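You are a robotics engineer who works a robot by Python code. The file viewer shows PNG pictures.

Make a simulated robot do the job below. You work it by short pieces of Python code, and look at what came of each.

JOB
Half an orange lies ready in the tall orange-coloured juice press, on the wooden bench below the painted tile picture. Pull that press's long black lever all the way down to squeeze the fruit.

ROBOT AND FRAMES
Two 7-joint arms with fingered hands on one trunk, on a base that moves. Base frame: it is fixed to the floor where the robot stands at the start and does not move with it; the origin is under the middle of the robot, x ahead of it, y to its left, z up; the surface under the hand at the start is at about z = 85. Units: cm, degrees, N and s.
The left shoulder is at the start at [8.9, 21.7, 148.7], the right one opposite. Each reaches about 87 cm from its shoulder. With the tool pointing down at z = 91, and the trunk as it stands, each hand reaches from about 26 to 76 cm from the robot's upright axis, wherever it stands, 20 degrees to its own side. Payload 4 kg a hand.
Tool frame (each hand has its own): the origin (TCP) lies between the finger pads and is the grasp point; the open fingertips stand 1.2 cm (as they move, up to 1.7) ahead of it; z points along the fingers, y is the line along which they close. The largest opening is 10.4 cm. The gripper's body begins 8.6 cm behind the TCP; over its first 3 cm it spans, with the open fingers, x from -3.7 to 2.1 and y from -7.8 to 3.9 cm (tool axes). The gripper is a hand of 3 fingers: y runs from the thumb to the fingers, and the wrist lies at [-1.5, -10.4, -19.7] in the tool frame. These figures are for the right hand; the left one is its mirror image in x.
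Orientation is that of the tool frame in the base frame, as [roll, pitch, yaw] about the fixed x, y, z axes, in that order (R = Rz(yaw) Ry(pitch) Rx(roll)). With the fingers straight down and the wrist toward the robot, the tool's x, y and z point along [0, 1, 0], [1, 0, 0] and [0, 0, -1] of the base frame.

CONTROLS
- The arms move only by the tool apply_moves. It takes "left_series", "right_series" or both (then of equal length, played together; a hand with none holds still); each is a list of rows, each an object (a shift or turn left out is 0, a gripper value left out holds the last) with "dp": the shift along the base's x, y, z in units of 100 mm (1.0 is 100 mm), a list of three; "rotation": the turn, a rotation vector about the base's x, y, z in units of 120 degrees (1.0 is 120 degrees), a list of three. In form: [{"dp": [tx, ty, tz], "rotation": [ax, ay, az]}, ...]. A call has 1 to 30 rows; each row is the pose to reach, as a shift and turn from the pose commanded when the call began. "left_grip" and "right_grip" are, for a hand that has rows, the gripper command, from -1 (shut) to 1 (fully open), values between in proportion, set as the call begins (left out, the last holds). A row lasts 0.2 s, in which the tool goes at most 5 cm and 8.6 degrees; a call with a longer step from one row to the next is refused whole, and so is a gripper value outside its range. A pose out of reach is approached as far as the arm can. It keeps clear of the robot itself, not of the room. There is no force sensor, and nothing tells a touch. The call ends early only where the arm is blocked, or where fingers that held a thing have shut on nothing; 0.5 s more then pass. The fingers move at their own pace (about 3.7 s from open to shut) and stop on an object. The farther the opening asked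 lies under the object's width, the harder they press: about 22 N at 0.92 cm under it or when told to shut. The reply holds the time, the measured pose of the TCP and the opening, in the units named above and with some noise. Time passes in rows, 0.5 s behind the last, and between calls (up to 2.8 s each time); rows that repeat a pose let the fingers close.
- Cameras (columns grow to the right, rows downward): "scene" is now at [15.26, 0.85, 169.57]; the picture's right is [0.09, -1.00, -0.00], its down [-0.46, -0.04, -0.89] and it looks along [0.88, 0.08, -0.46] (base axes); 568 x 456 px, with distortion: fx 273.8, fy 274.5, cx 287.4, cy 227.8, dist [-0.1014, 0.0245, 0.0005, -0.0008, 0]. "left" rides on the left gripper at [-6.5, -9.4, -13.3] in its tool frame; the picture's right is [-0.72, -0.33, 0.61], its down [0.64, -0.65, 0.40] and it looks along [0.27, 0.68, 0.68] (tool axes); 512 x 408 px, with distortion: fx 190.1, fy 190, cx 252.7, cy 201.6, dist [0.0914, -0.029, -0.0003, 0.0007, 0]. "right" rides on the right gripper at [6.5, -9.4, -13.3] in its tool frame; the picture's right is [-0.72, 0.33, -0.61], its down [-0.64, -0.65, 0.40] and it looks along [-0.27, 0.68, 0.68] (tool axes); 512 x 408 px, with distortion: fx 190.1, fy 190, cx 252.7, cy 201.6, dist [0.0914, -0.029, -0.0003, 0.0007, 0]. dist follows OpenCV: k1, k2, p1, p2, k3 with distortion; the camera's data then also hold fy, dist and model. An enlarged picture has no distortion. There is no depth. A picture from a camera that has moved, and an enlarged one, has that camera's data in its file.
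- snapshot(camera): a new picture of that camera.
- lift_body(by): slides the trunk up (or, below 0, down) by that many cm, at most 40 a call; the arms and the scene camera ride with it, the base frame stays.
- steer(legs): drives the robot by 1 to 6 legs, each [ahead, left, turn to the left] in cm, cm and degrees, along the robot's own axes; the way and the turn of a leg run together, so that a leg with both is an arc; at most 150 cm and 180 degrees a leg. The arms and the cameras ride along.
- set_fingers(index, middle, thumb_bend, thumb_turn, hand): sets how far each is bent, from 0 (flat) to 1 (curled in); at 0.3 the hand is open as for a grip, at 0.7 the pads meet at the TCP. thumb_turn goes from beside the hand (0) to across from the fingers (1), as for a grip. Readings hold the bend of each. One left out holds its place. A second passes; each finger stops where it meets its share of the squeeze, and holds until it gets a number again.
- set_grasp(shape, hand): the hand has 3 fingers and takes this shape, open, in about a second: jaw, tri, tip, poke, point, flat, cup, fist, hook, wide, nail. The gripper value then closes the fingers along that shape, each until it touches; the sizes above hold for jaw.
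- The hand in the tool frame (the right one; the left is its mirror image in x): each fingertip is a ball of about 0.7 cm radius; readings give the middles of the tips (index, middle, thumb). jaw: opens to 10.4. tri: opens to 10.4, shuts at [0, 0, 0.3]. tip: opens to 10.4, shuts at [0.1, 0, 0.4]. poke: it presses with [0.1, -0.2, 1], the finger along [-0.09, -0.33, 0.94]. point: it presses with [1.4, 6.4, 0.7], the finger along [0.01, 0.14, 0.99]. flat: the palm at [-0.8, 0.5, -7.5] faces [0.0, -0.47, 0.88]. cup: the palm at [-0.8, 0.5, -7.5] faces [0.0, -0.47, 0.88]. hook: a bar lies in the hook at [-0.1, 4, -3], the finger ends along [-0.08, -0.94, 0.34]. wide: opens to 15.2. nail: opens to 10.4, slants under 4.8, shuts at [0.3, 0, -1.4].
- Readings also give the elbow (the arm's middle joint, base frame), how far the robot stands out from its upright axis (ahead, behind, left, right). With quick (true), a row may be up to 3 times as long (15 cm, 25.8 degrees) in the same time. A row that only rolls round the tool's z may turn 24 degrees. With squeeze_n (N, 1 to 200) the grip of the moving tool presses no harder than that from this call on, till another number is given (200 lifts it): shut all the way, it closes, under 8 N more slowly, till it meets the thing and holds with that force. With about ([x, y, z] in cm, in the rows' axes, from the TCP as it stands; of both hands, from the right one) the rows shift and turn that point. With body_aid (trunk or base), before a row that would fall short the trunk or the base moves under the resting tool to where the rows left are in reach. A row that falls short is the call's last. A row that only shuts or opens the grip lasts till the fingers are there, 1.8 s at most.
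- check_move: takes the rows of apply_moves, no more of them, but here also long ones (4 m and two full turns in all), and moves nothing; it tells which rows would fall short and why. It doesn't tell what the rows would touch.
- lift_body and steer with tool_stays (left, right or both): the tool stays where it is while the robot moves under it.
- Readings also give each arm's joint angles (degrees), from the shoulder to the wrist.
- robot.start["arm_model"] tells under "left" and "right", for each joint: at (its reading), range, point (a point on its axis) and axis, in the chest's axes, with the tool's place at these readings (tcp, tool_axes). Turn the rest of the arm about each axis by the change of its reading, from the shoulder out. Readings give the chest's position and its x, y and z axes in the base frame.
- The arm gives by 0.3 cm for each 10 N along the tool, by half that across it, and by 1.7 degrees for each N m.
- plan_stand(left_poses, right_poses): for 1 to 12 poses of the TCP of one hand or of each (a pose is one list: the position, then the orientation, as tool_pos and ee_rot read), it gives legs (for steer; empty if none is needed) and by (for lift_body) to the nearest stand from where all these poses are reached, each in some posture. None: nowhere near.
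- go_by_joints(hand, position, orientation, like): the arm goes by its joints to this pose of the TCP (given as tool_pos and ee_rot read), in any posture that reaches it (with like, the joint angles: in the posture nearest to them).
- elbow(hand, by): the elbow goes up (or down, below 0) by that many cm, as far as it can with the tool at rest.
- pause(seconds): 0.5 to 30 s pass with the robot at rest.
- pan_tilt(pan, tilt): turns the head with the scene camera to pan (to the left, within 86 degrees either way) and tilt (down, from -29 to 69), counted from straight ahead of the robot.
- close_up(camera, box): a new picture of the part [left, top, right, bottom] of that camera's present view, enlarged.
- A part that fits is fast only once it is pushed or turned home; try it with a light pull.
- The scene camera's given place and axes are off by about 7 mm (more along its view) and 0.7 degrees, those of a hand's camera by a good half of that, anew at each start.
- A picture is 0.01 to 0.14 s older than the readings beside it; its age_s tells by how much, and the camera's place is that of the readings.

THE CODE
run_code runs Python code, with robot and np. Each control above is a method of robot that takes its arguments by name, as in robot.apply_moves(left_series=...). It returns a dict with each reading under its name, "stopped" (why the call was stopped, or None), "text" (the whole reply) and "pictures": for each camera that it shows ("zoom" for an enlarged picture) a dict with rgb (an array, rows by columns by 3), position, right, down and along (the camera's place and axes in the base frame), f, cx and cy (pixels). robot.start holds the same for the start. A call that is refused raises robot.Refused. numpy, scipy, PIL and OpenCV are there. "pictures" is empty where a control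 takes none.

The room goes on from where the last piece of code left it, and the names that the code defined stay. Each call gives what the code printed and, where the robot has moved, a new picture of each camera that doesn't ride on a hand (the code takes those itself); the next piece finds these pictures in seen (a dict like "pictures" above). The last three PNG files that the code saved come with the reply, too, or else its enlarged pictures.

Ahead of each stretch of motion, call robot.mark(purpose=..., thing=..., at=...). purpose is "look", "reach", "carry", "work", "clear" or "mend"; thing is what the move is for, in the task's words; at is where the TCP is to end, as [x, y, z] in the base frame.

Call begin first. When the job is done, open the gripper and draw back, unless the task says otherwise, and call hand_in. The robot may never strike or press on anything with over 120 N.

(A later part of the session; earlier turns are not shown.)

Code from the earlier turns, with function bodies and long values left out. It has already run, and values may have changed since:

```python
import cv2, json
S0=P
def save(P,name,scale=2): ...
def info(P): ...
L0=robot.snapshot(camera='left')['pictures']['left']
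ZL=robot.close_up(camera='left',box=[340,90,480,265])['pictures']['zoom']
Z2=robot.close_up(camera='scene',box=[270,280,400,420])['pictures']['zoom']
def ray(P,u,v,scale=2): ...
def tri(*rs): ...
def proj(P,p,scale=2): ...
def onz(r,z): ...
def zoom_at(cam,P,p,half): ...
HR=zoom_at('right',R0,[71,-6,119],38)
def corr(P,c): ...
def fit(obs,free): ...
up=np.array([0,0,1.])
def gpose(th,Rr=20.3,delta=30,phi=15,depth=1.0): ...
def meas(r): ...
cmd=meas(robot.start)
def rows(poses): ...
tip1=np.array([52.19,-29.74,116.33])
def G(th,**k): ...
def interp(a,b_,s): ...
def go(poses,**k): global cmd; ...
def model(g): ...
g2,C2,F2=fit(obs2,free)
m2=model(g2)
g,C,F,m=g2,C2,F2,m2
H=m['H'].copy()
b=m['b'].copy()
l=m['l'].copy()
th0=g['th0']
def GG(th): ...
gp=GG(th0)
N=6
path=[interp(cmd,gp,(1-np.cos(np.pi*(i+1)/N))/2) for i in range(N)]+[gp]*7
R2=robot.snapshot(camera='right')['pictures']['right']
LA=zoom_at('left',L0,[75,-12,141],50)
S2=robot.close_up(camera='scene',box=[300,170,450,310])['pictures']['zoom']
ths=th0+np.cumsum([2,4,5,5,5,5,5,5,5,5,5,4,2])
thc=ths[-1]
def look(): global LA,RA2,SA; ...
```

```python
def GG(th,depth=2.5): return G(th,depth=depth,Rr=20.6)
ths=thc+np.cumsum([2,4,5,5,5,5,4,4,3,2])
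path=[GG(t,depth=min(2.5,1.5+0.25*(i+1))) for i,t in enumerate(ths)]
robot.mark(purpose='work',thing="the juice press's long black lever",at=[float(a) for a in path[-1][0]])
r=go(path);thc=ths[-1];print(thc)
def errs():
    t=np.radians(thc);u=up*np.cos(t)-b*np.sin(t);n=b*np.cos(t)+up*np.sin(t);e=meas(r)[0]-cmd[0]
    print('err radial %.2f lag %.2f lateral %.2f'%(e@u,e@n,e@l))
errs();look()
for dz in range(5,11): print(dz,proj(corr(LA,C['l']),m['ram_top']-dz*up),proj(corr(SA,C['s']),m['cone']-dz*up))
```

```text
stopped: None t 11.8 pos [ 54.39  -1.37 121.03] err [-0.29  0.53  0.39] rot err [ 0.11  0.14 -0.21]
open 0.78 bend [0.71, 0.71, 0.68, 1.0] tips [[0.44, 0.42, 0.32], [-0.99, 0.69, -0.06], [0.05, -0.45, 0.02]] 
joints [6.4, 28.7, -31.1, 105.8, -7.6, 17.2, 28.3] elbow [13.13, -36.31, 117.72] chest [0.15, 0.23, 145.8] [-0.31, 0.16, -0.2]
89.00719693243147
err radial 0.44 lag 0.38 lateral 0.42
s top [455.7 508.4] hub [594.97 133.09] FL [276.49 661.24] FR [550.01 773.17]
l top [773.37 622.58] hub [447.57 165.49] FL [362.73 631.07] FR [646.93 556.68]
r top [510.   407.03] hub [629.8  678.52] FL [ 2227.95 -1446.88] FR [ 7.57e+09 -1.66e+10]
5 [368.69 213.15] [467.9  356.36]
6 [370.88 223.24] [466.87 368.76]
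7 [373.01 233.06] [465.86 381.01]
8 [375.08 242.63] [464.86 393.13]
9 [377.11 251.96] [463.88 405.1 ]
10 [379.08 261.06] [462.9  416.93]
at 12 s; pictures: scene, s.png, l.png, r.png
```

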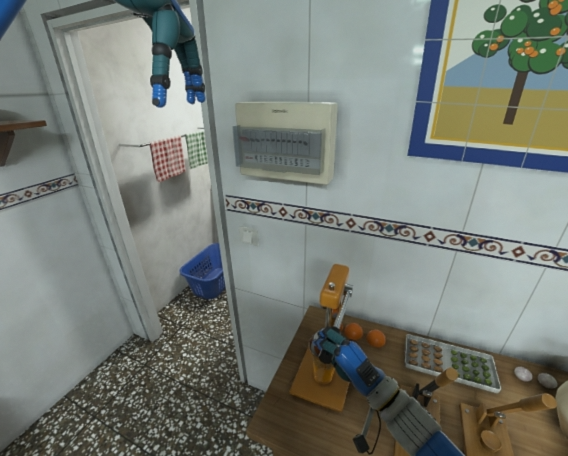

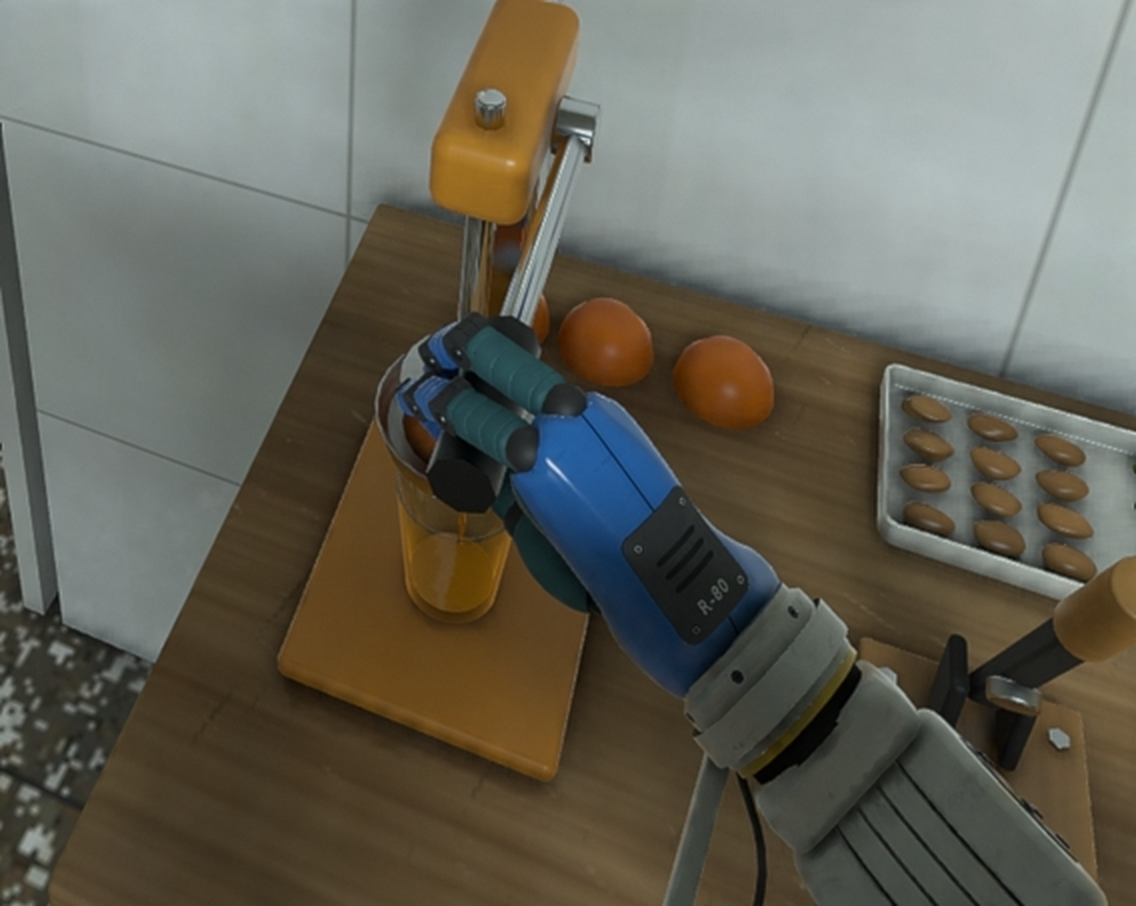

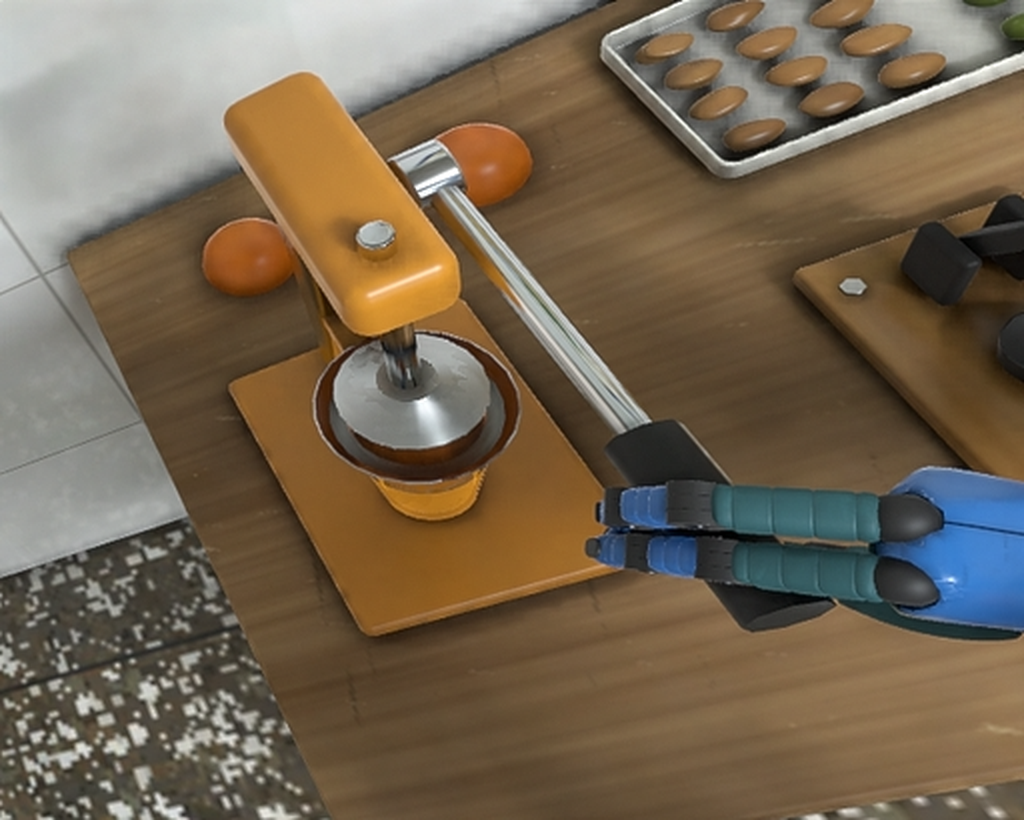

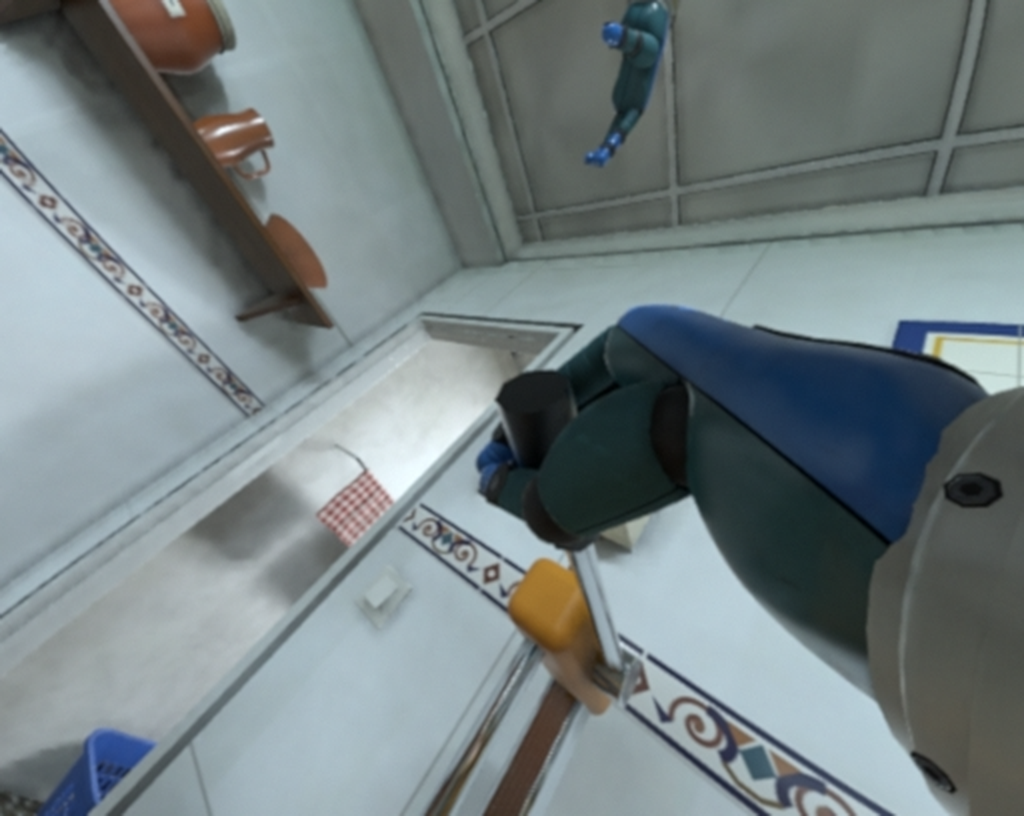

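```python
def lever_angle(P,c,u,v):
    Q=corr(P,C[c]);ts=np.arange(40,140,.05)
    e=[np.linalg.norm(proj(Q,H+g['Lt']*(up*np.cos(np.radians(t))-b*np.sin(np.radians(t))))-[u,v]) for t in ts]
    return ts[np.argmin(e)],min(e)
print('lever now',lever_angle(SA,'s',463,486))
ths=thc+np.cumsum([1.5,1.5,1.5,1.5])
path=[G(t,depth=2.5+0.07*(i+1),Rr=20.6+0.08*(i+1)) for i,t in enumerate(ths)]
robot.mark(purpose='work',thing="the juice press's long black lever",at=[float(a) for a in path[-1][0]])
r=go(path);thc=ths[-1];print(thc)
errs();look()
```

```text
lever now (np.float64(85.99999999999739), np.float64(5.147347183627283))
stopped: None t 13.0 pos [ 54.55  -1.11 120.59] err [-0.17  0.56  2.07] rot err [0.5  0.84 0.22]
open 0.71 bend [0.67, 0.71, 0.69, 1.0] tips [[0.31, 0.81, 0.52], [-0.99, 0.69, -0.06], [0.07, -0.01, -0.08]] 
joints [7.0, 27.3, -31.0, 101.7, -9.5, 23.2, 25.2] elbow [13.82, -35.48, 117.32] chest [-0.17, 0.22, 145.87] [-0.31, 0.15, -0.2]
95.00719693243147
err radial 0.15 lag 2.09 lateral 0.49
s top [449.44 544.51] hub [591.71 132.49] FL [275.35 660.05] FR [547.95 771.26]
l top [757.12 633.33] hub [444.36 166.76] FL [362.36 631.15] FR [645.75 556.72]
r top [485.34 433.66] hub [627.52 698.3 ] FL [ 5691.55 -4607.71] FR [-33330418.89  64639570.  ]
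at 13 s; pictures: scene, s.png, l.png, r.png
```

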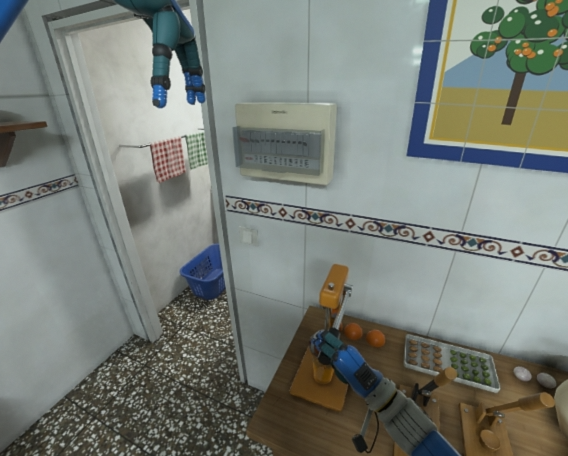

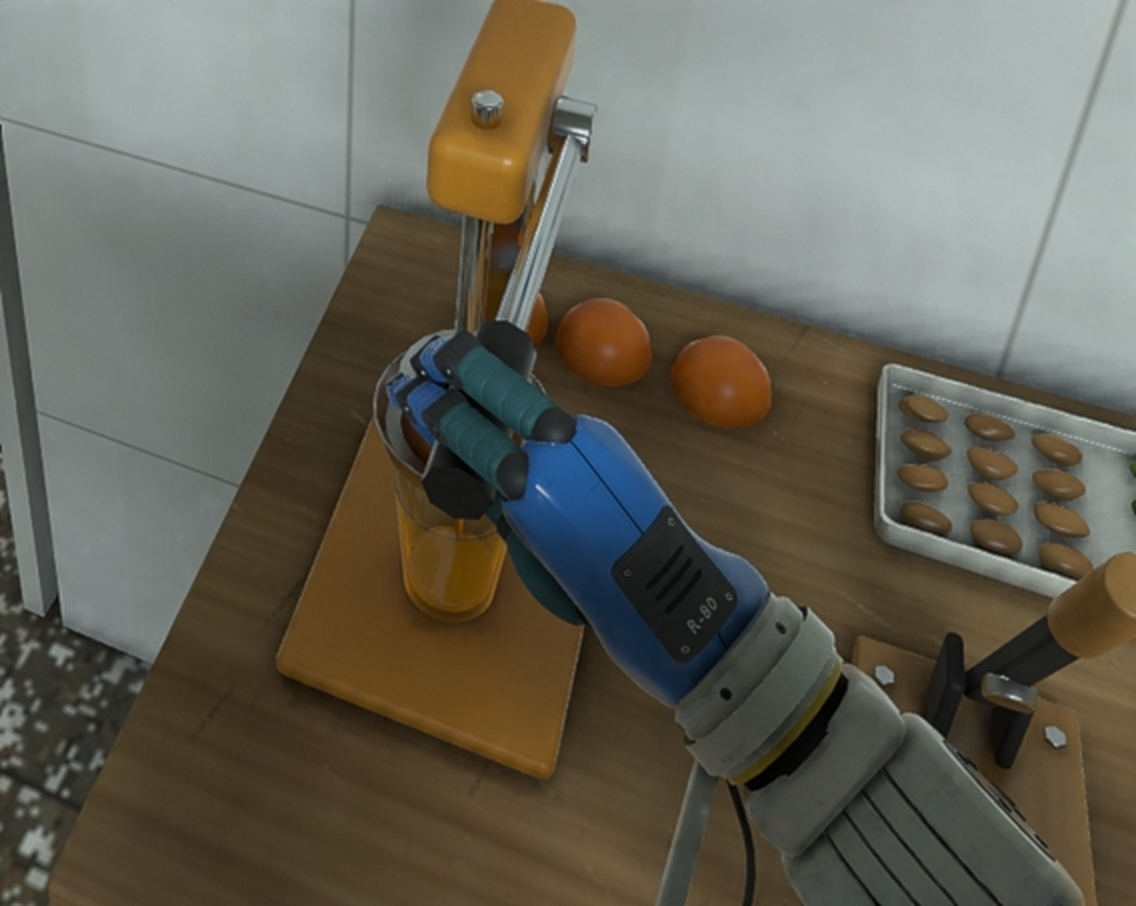

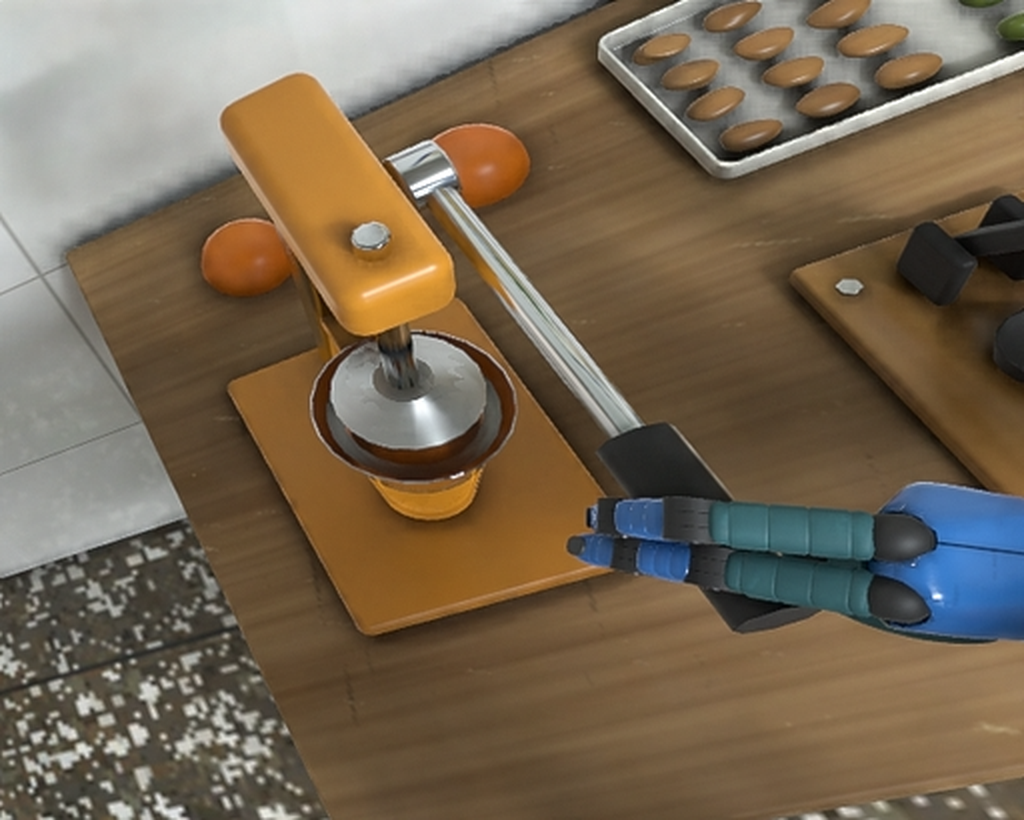

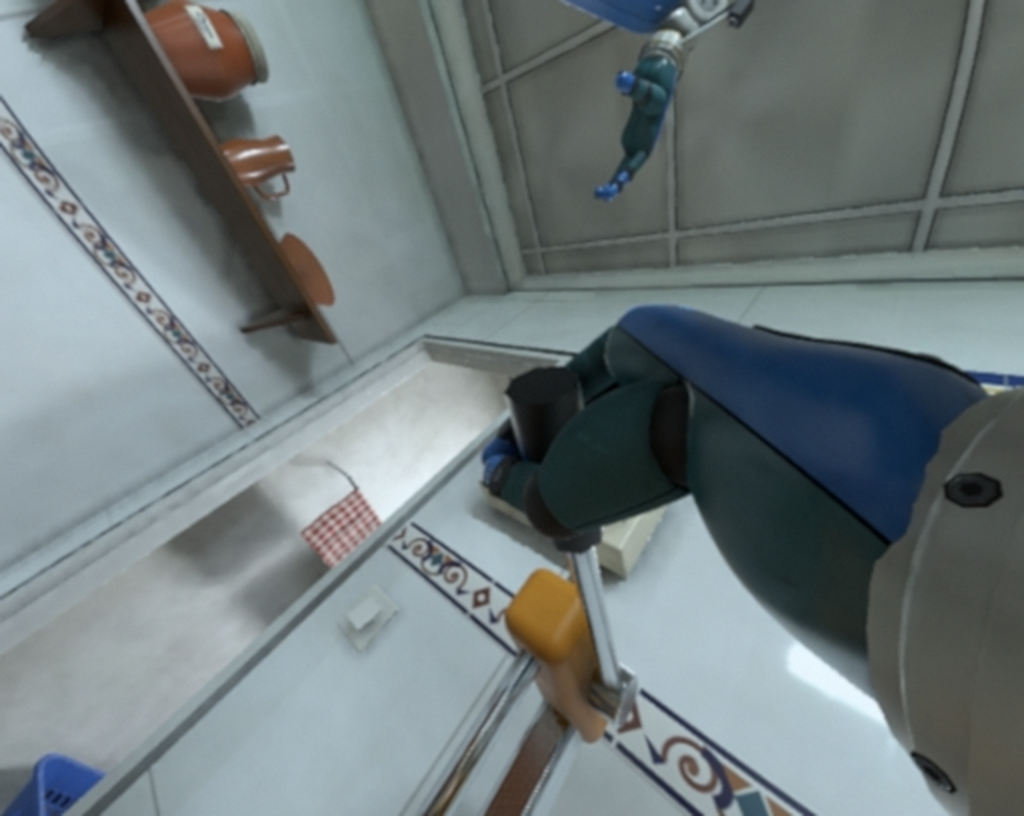

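```python
print('lever now',lever_angle(SA,'s',458,492))
print(r['text'])
A=zoom_at('left',L0,[70,-4.5,102],34);save(A,'a.png')
B=zoom_at('scene',S0,[70,-4.5,98],40);save(B,'b.png')
# cup rim and fruit heights from the first pictures
for n,o in [('cup',[('s',Z2,494,403),('r',HR,380,640),('l',ZL,513,583)]),('fruit',[('s',Z2,492,407),('r',HR,383,632)])]:
    print(n,tri(*[ray(corr(P,C[c]),u,v) for c,P,u,v in o]))
```

```text
lever now (np.float64(87.24999999999731), np.float64(4.742401423320186))
t: 13.0
left_tool_pos: [53.04, 19.8, 168.99]
left_ee_rot: [-179.9, 0.0, 90.2]
left_opening: 10.37
left_shape: jaw
left_bend: [0.3, 0.3, 0.3, 0.97]
left_fingertips: [[-0.63, 5.77, 0.3], [1.07, 5.91, 0.45], [0.05, -5.92, 0.26]]
left_joint angles: [111.5, 62.9, -46.6, 81.1, 84.9, -111.5, 42.4]
left_elbow: [30.5, 38.72, 165.0]
right_tool_pos: [54.55, -1.11, 120.59]
right_ee_rot: [105.3, 13.3, 134.0]
right_opening: 0.71
right_shape: jaw
right_bend: [0.67, 0.71, 0.69, 1.0]
right_fingertips: [[0.31, 0.81, 0.52], [-0.99, 0.69, -0.06], [0.07, -0.01, -0.08]]
right_joint angles: [7.0, 27.3, -31.0, 101.7, -9.5, 23.2, 25.2]
right_elbow: [13.82, -35.48, 117.32]
right joints allow a turn about the tool's z of: [60.0, -260.0]
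trunk travel left (down, up): [-87.5, 6.5]
robot x, y, heading: [-0.31, 0.15, -0.2]
stands out: [60.6, 34.6, 47.0, 43.3]
chest position: [-0.17, 0.22, 145.87]
chest axes: [[1.0, 0.0, 0.0016], [0.0001, 1.0, -0.0012], [-0.0016, 0.0012, 1.0]]
head pan, tilt: [5.3, 27.3]
cup (array([ 69.59,  -4.66, 101.99]), [0.13, 0.23, 0.11])
fruit (array([ 69.75,  -4.57, 101.66]), [0.03, 0.03])
at 13 s; pictures: a.png, b.png
```

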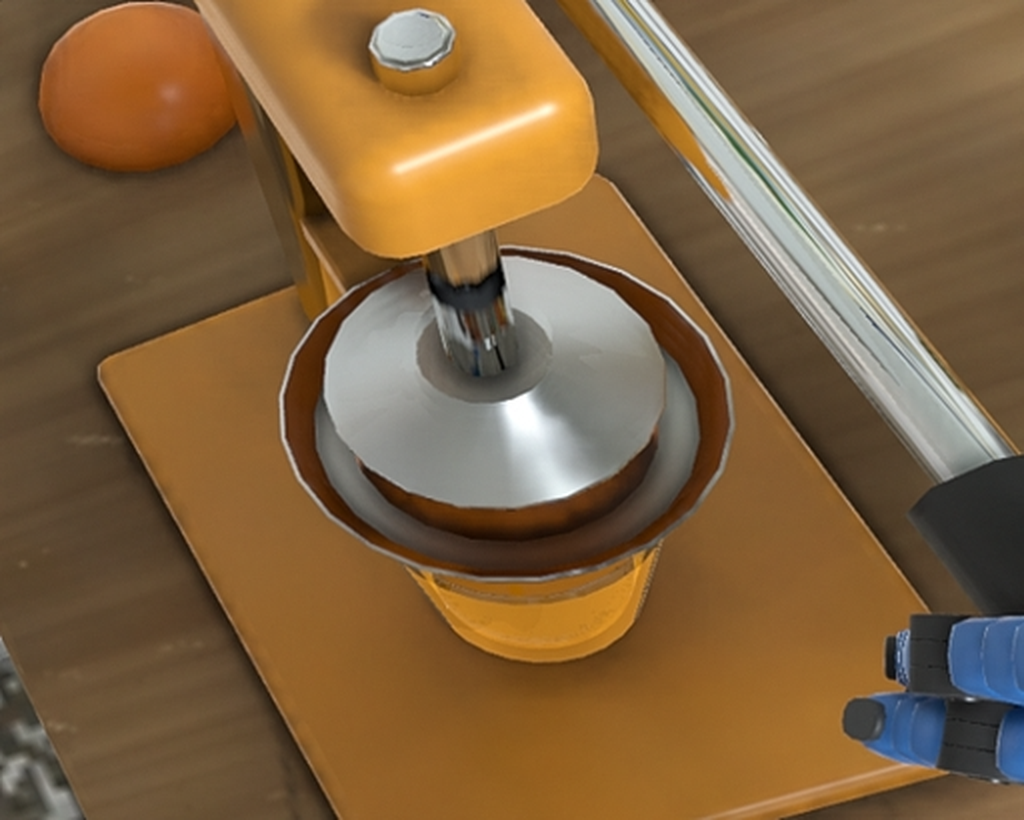

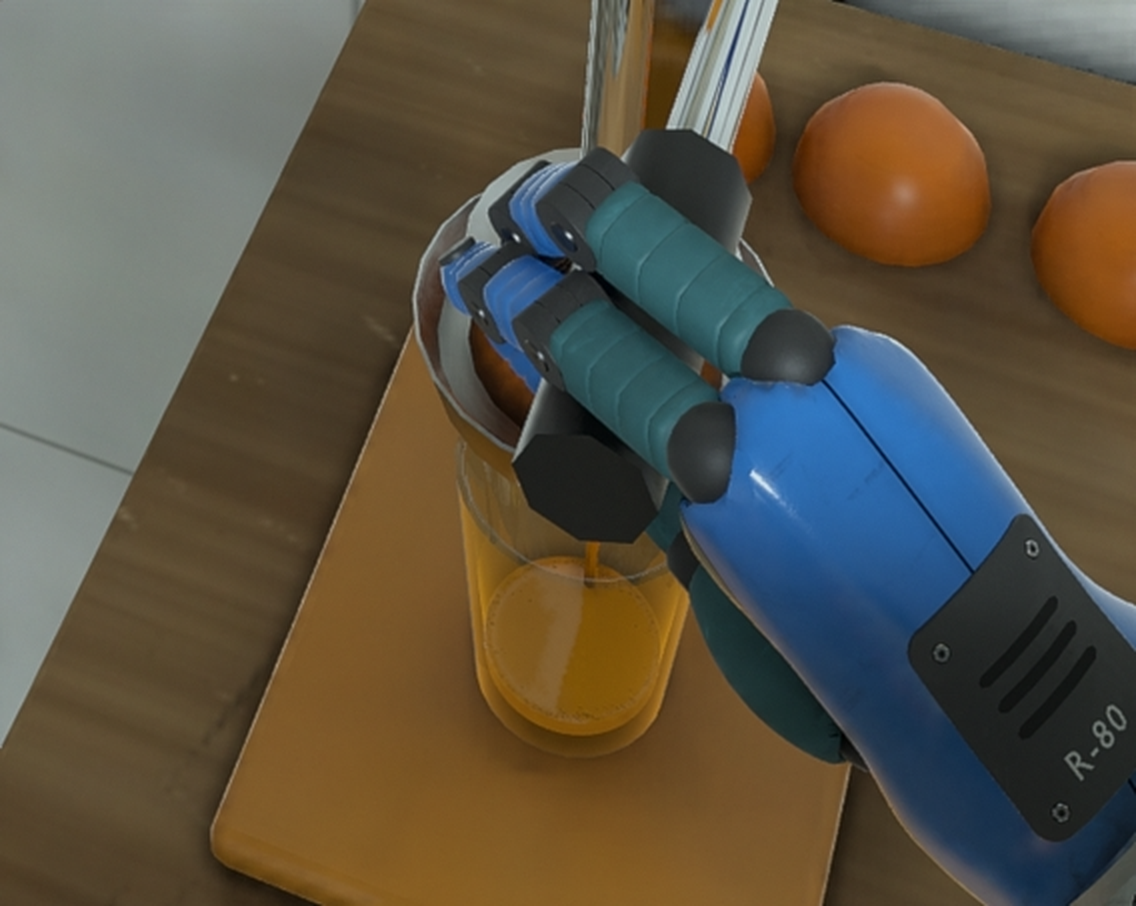

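```python
rel=G(88.5,depth=2.7,Rr=20.9)
path=[interp(cmd,rel,s) for s in [.2,.45,.65,.8,.9,.96,1,1]]
z=rel[1][:,2]
for d,e in [(.3,0),(.9,0),(2,0),(3.6,0),(5.5,0),(7.4,.1),(9,.3),(10,.55),(10.6,.8),(10.9,.95),(11,1)]:
    path.append((rel[0]-d*z+e*np.array([-1.5,-1,9]),rel[1]))
print(path[-1][0],robot.check_move(right_series=rows(path))['text'])
print('clear of neighbour',min(np.linalg.norm(p+R@(np.array([-1.5,-10.4,-19.7])*s)-tip1) for p,R in path for s in np.linspace(0,1,8)))
robot.mark(purpose='clear',thing="the juice press's long black lever",at=[float(a) for a in path[-1][0]])
r=go(path,right_grip=1)
thc=87;look()
```

```text
[ 45.2   -9.62 133.16] every row is in reach
right fingertips at the last pose, as now bent (base frame): [[45.3, -8.7, 133.9], [45.8, -10.0, 134.1], [44.9, -9.6, 133.3]]
clear of neighbour 16.06683146074127
stopped: None t 17.8 pos [ 45.05  -9.77 133.4 ] err [-0.15 -0.15  0.24] rot err [-0.25  0.01  0.02]
open 9.7 bend [0.31, 0.3, 0.33, 0.97] tips [[0.59, 5.87, 0.24], [-1.11, 5.86, 0.41], [0.05, -5.93, 0.24]] 
joints [-7.8, 49.5, -16.6, 137.6, 0.7, 6.0, 36.4] elbow [5.96, -46.58, 124.28] chest [0.24, -0.02, 145.7] [-0.32, 0.16, -0.2]
s top [449.85 494.33] hub [590.1  132.48] FL [273.18 661.6 ] FR [546.84 773.36]
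l top [772.05 619.36] hub [443.73 166.69] FL [361.08 631.16] FR [645.07 556.36]
r top [244.13 614.88] hub [447.9  766.63] FL [1750.66 -822.93] FR [ 250544.97 -383211.94]
at 19 s; pictures: scene, s.png, l.png, r.png
```

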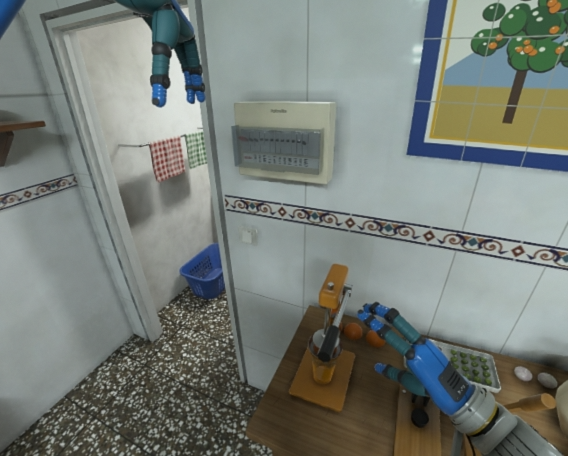

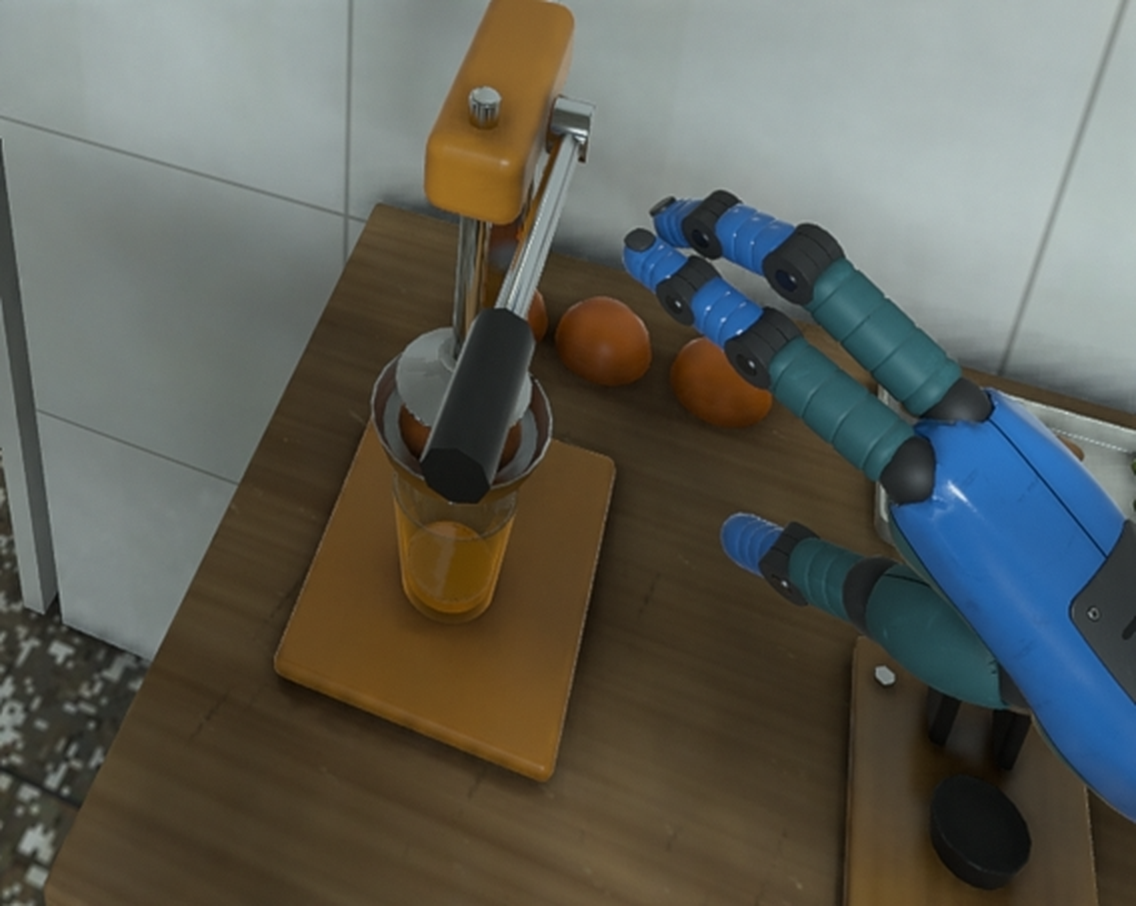

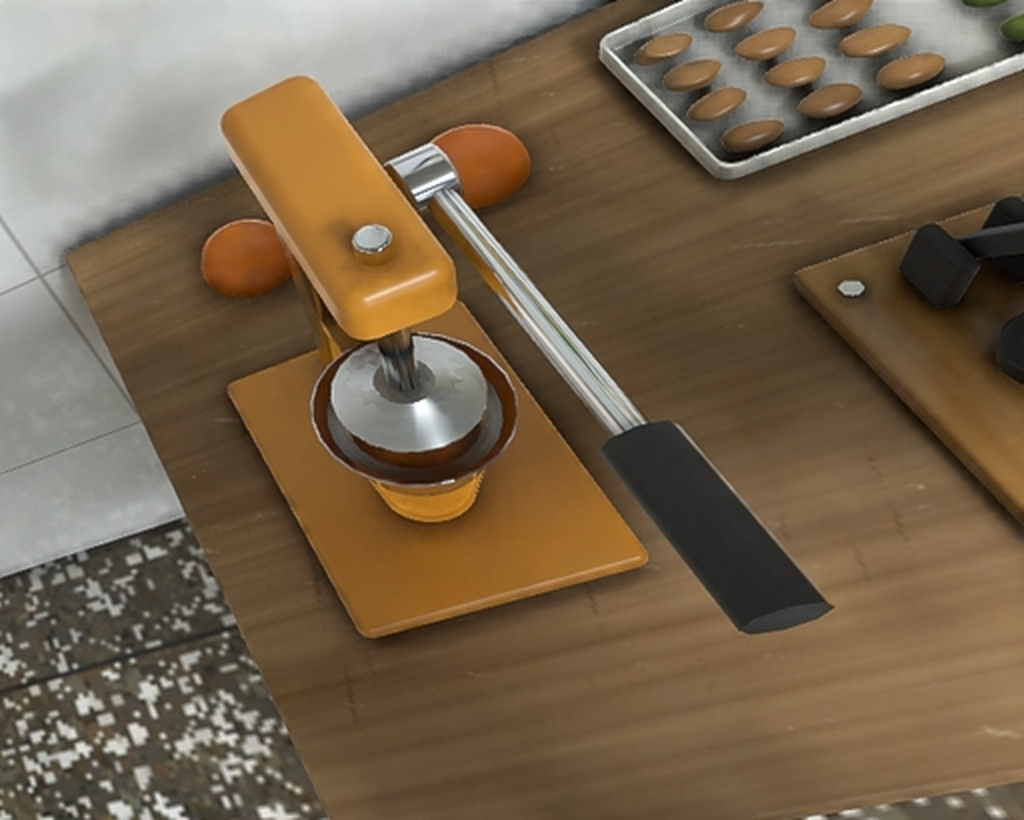

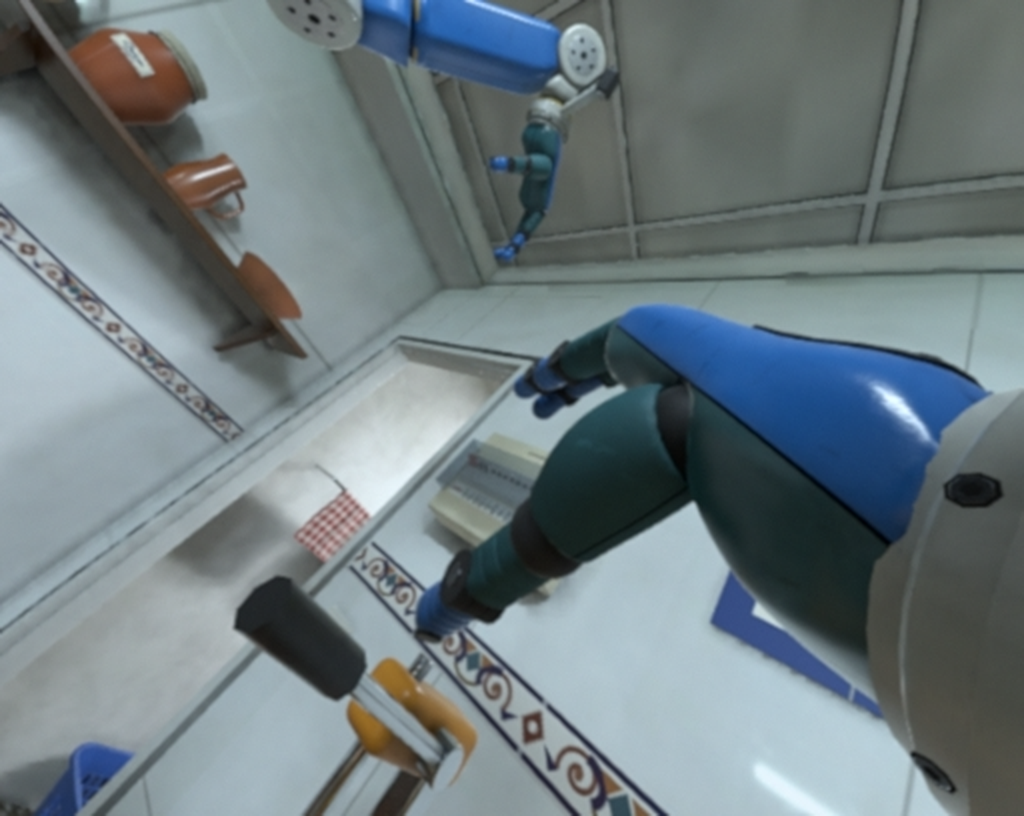

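```python
print('lever',lever_angle(SA,'s',455,476),lever_angle(RA2,'r',263,603))
A=zoom_at('scene',S0,[58,-4,120],45);save(A,'a.png')
q=robot.pause(seconds=3)
B=zoom_at('scene',S0,[58,-4,120],45);save(B,'b.png')
for P in (A,B):
    gimg=P['rgb'].astype(float).max(2);mk=(gimg<38);mk[:230]=False
    n,lab,st,ce=cv2.connectedComponentsWithStats(mk.astype(np.uint8));k=1+np.argmax(st[1:,4]);print(st[k],ce[k])
    for t in (83,84,85,86,87): print(t,proj(corr(P,C['s']),H+g['Lt']*(up*np.cos(np.radians(t))-b*np.sin(np.radians(t)))))
```

```text
lever (np.float64(84.64999999999746), np.float64(3.3591198838526433)) (np.float64(85.14999999999743), np.float64(3.603107156809616))
[ 233  288   67   52 2463] [266.21 313.35]
83 [529.91 601.07]
84 [528.22 616.87]
85 [526.63 632.3 ]
86 [525.15 647.36]
87 [523.78 662.03]
[ 233  288   67   52 2463] [266.21 313.34]
83 [529.91 601.07]
84 [528.22 616.87]
85 [526.63 632.3 ]
86 [525.15 647.36]
87 [523.78 662.03]
at 24 s; pictures: scene, a.png, b.png
```

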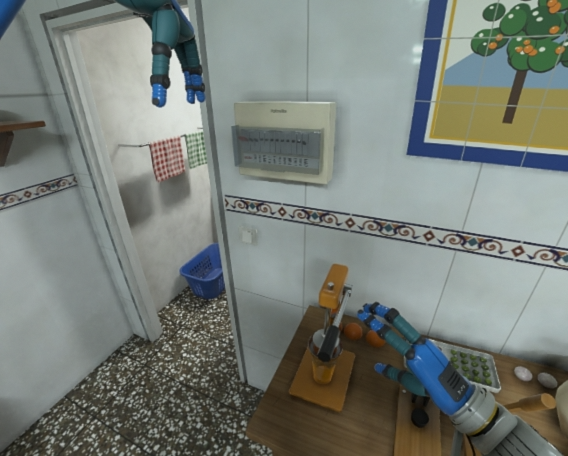

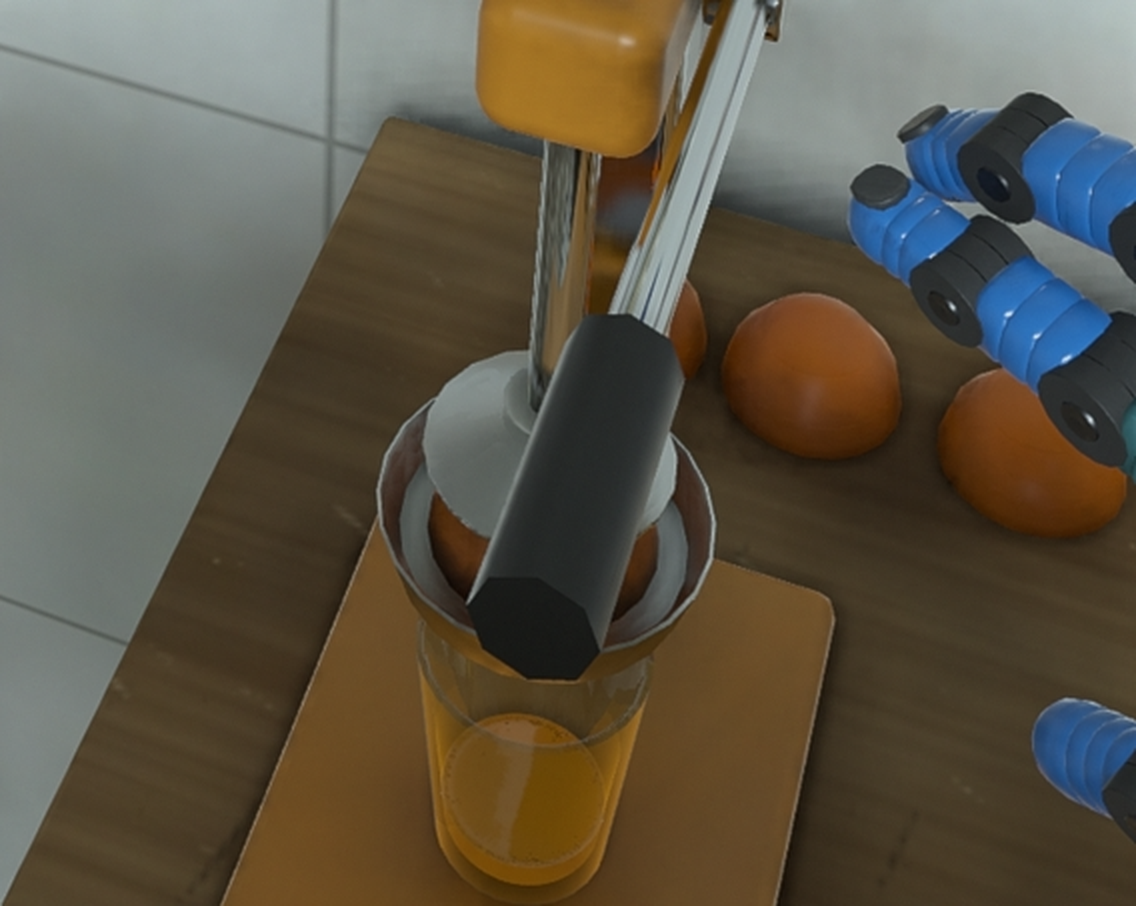

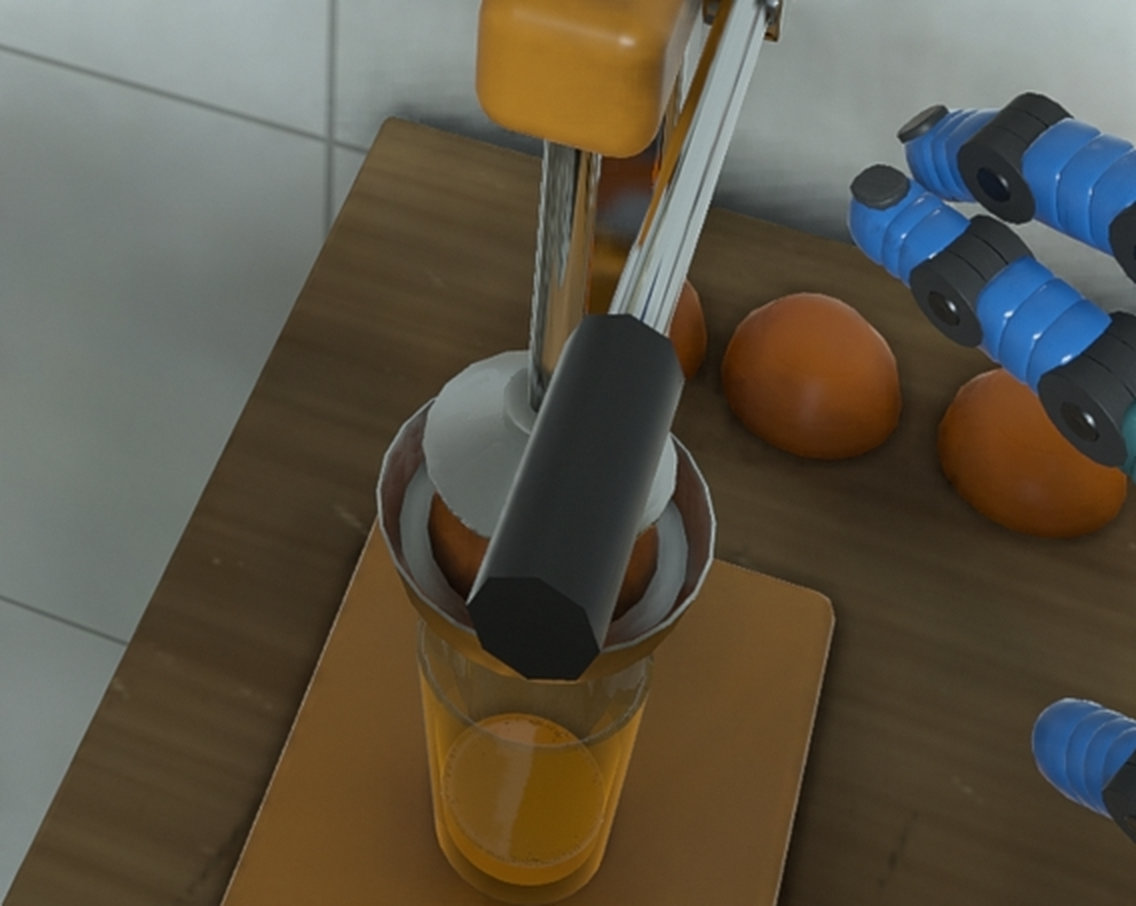

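Request:
hand_in()

```text
Handed in.
```

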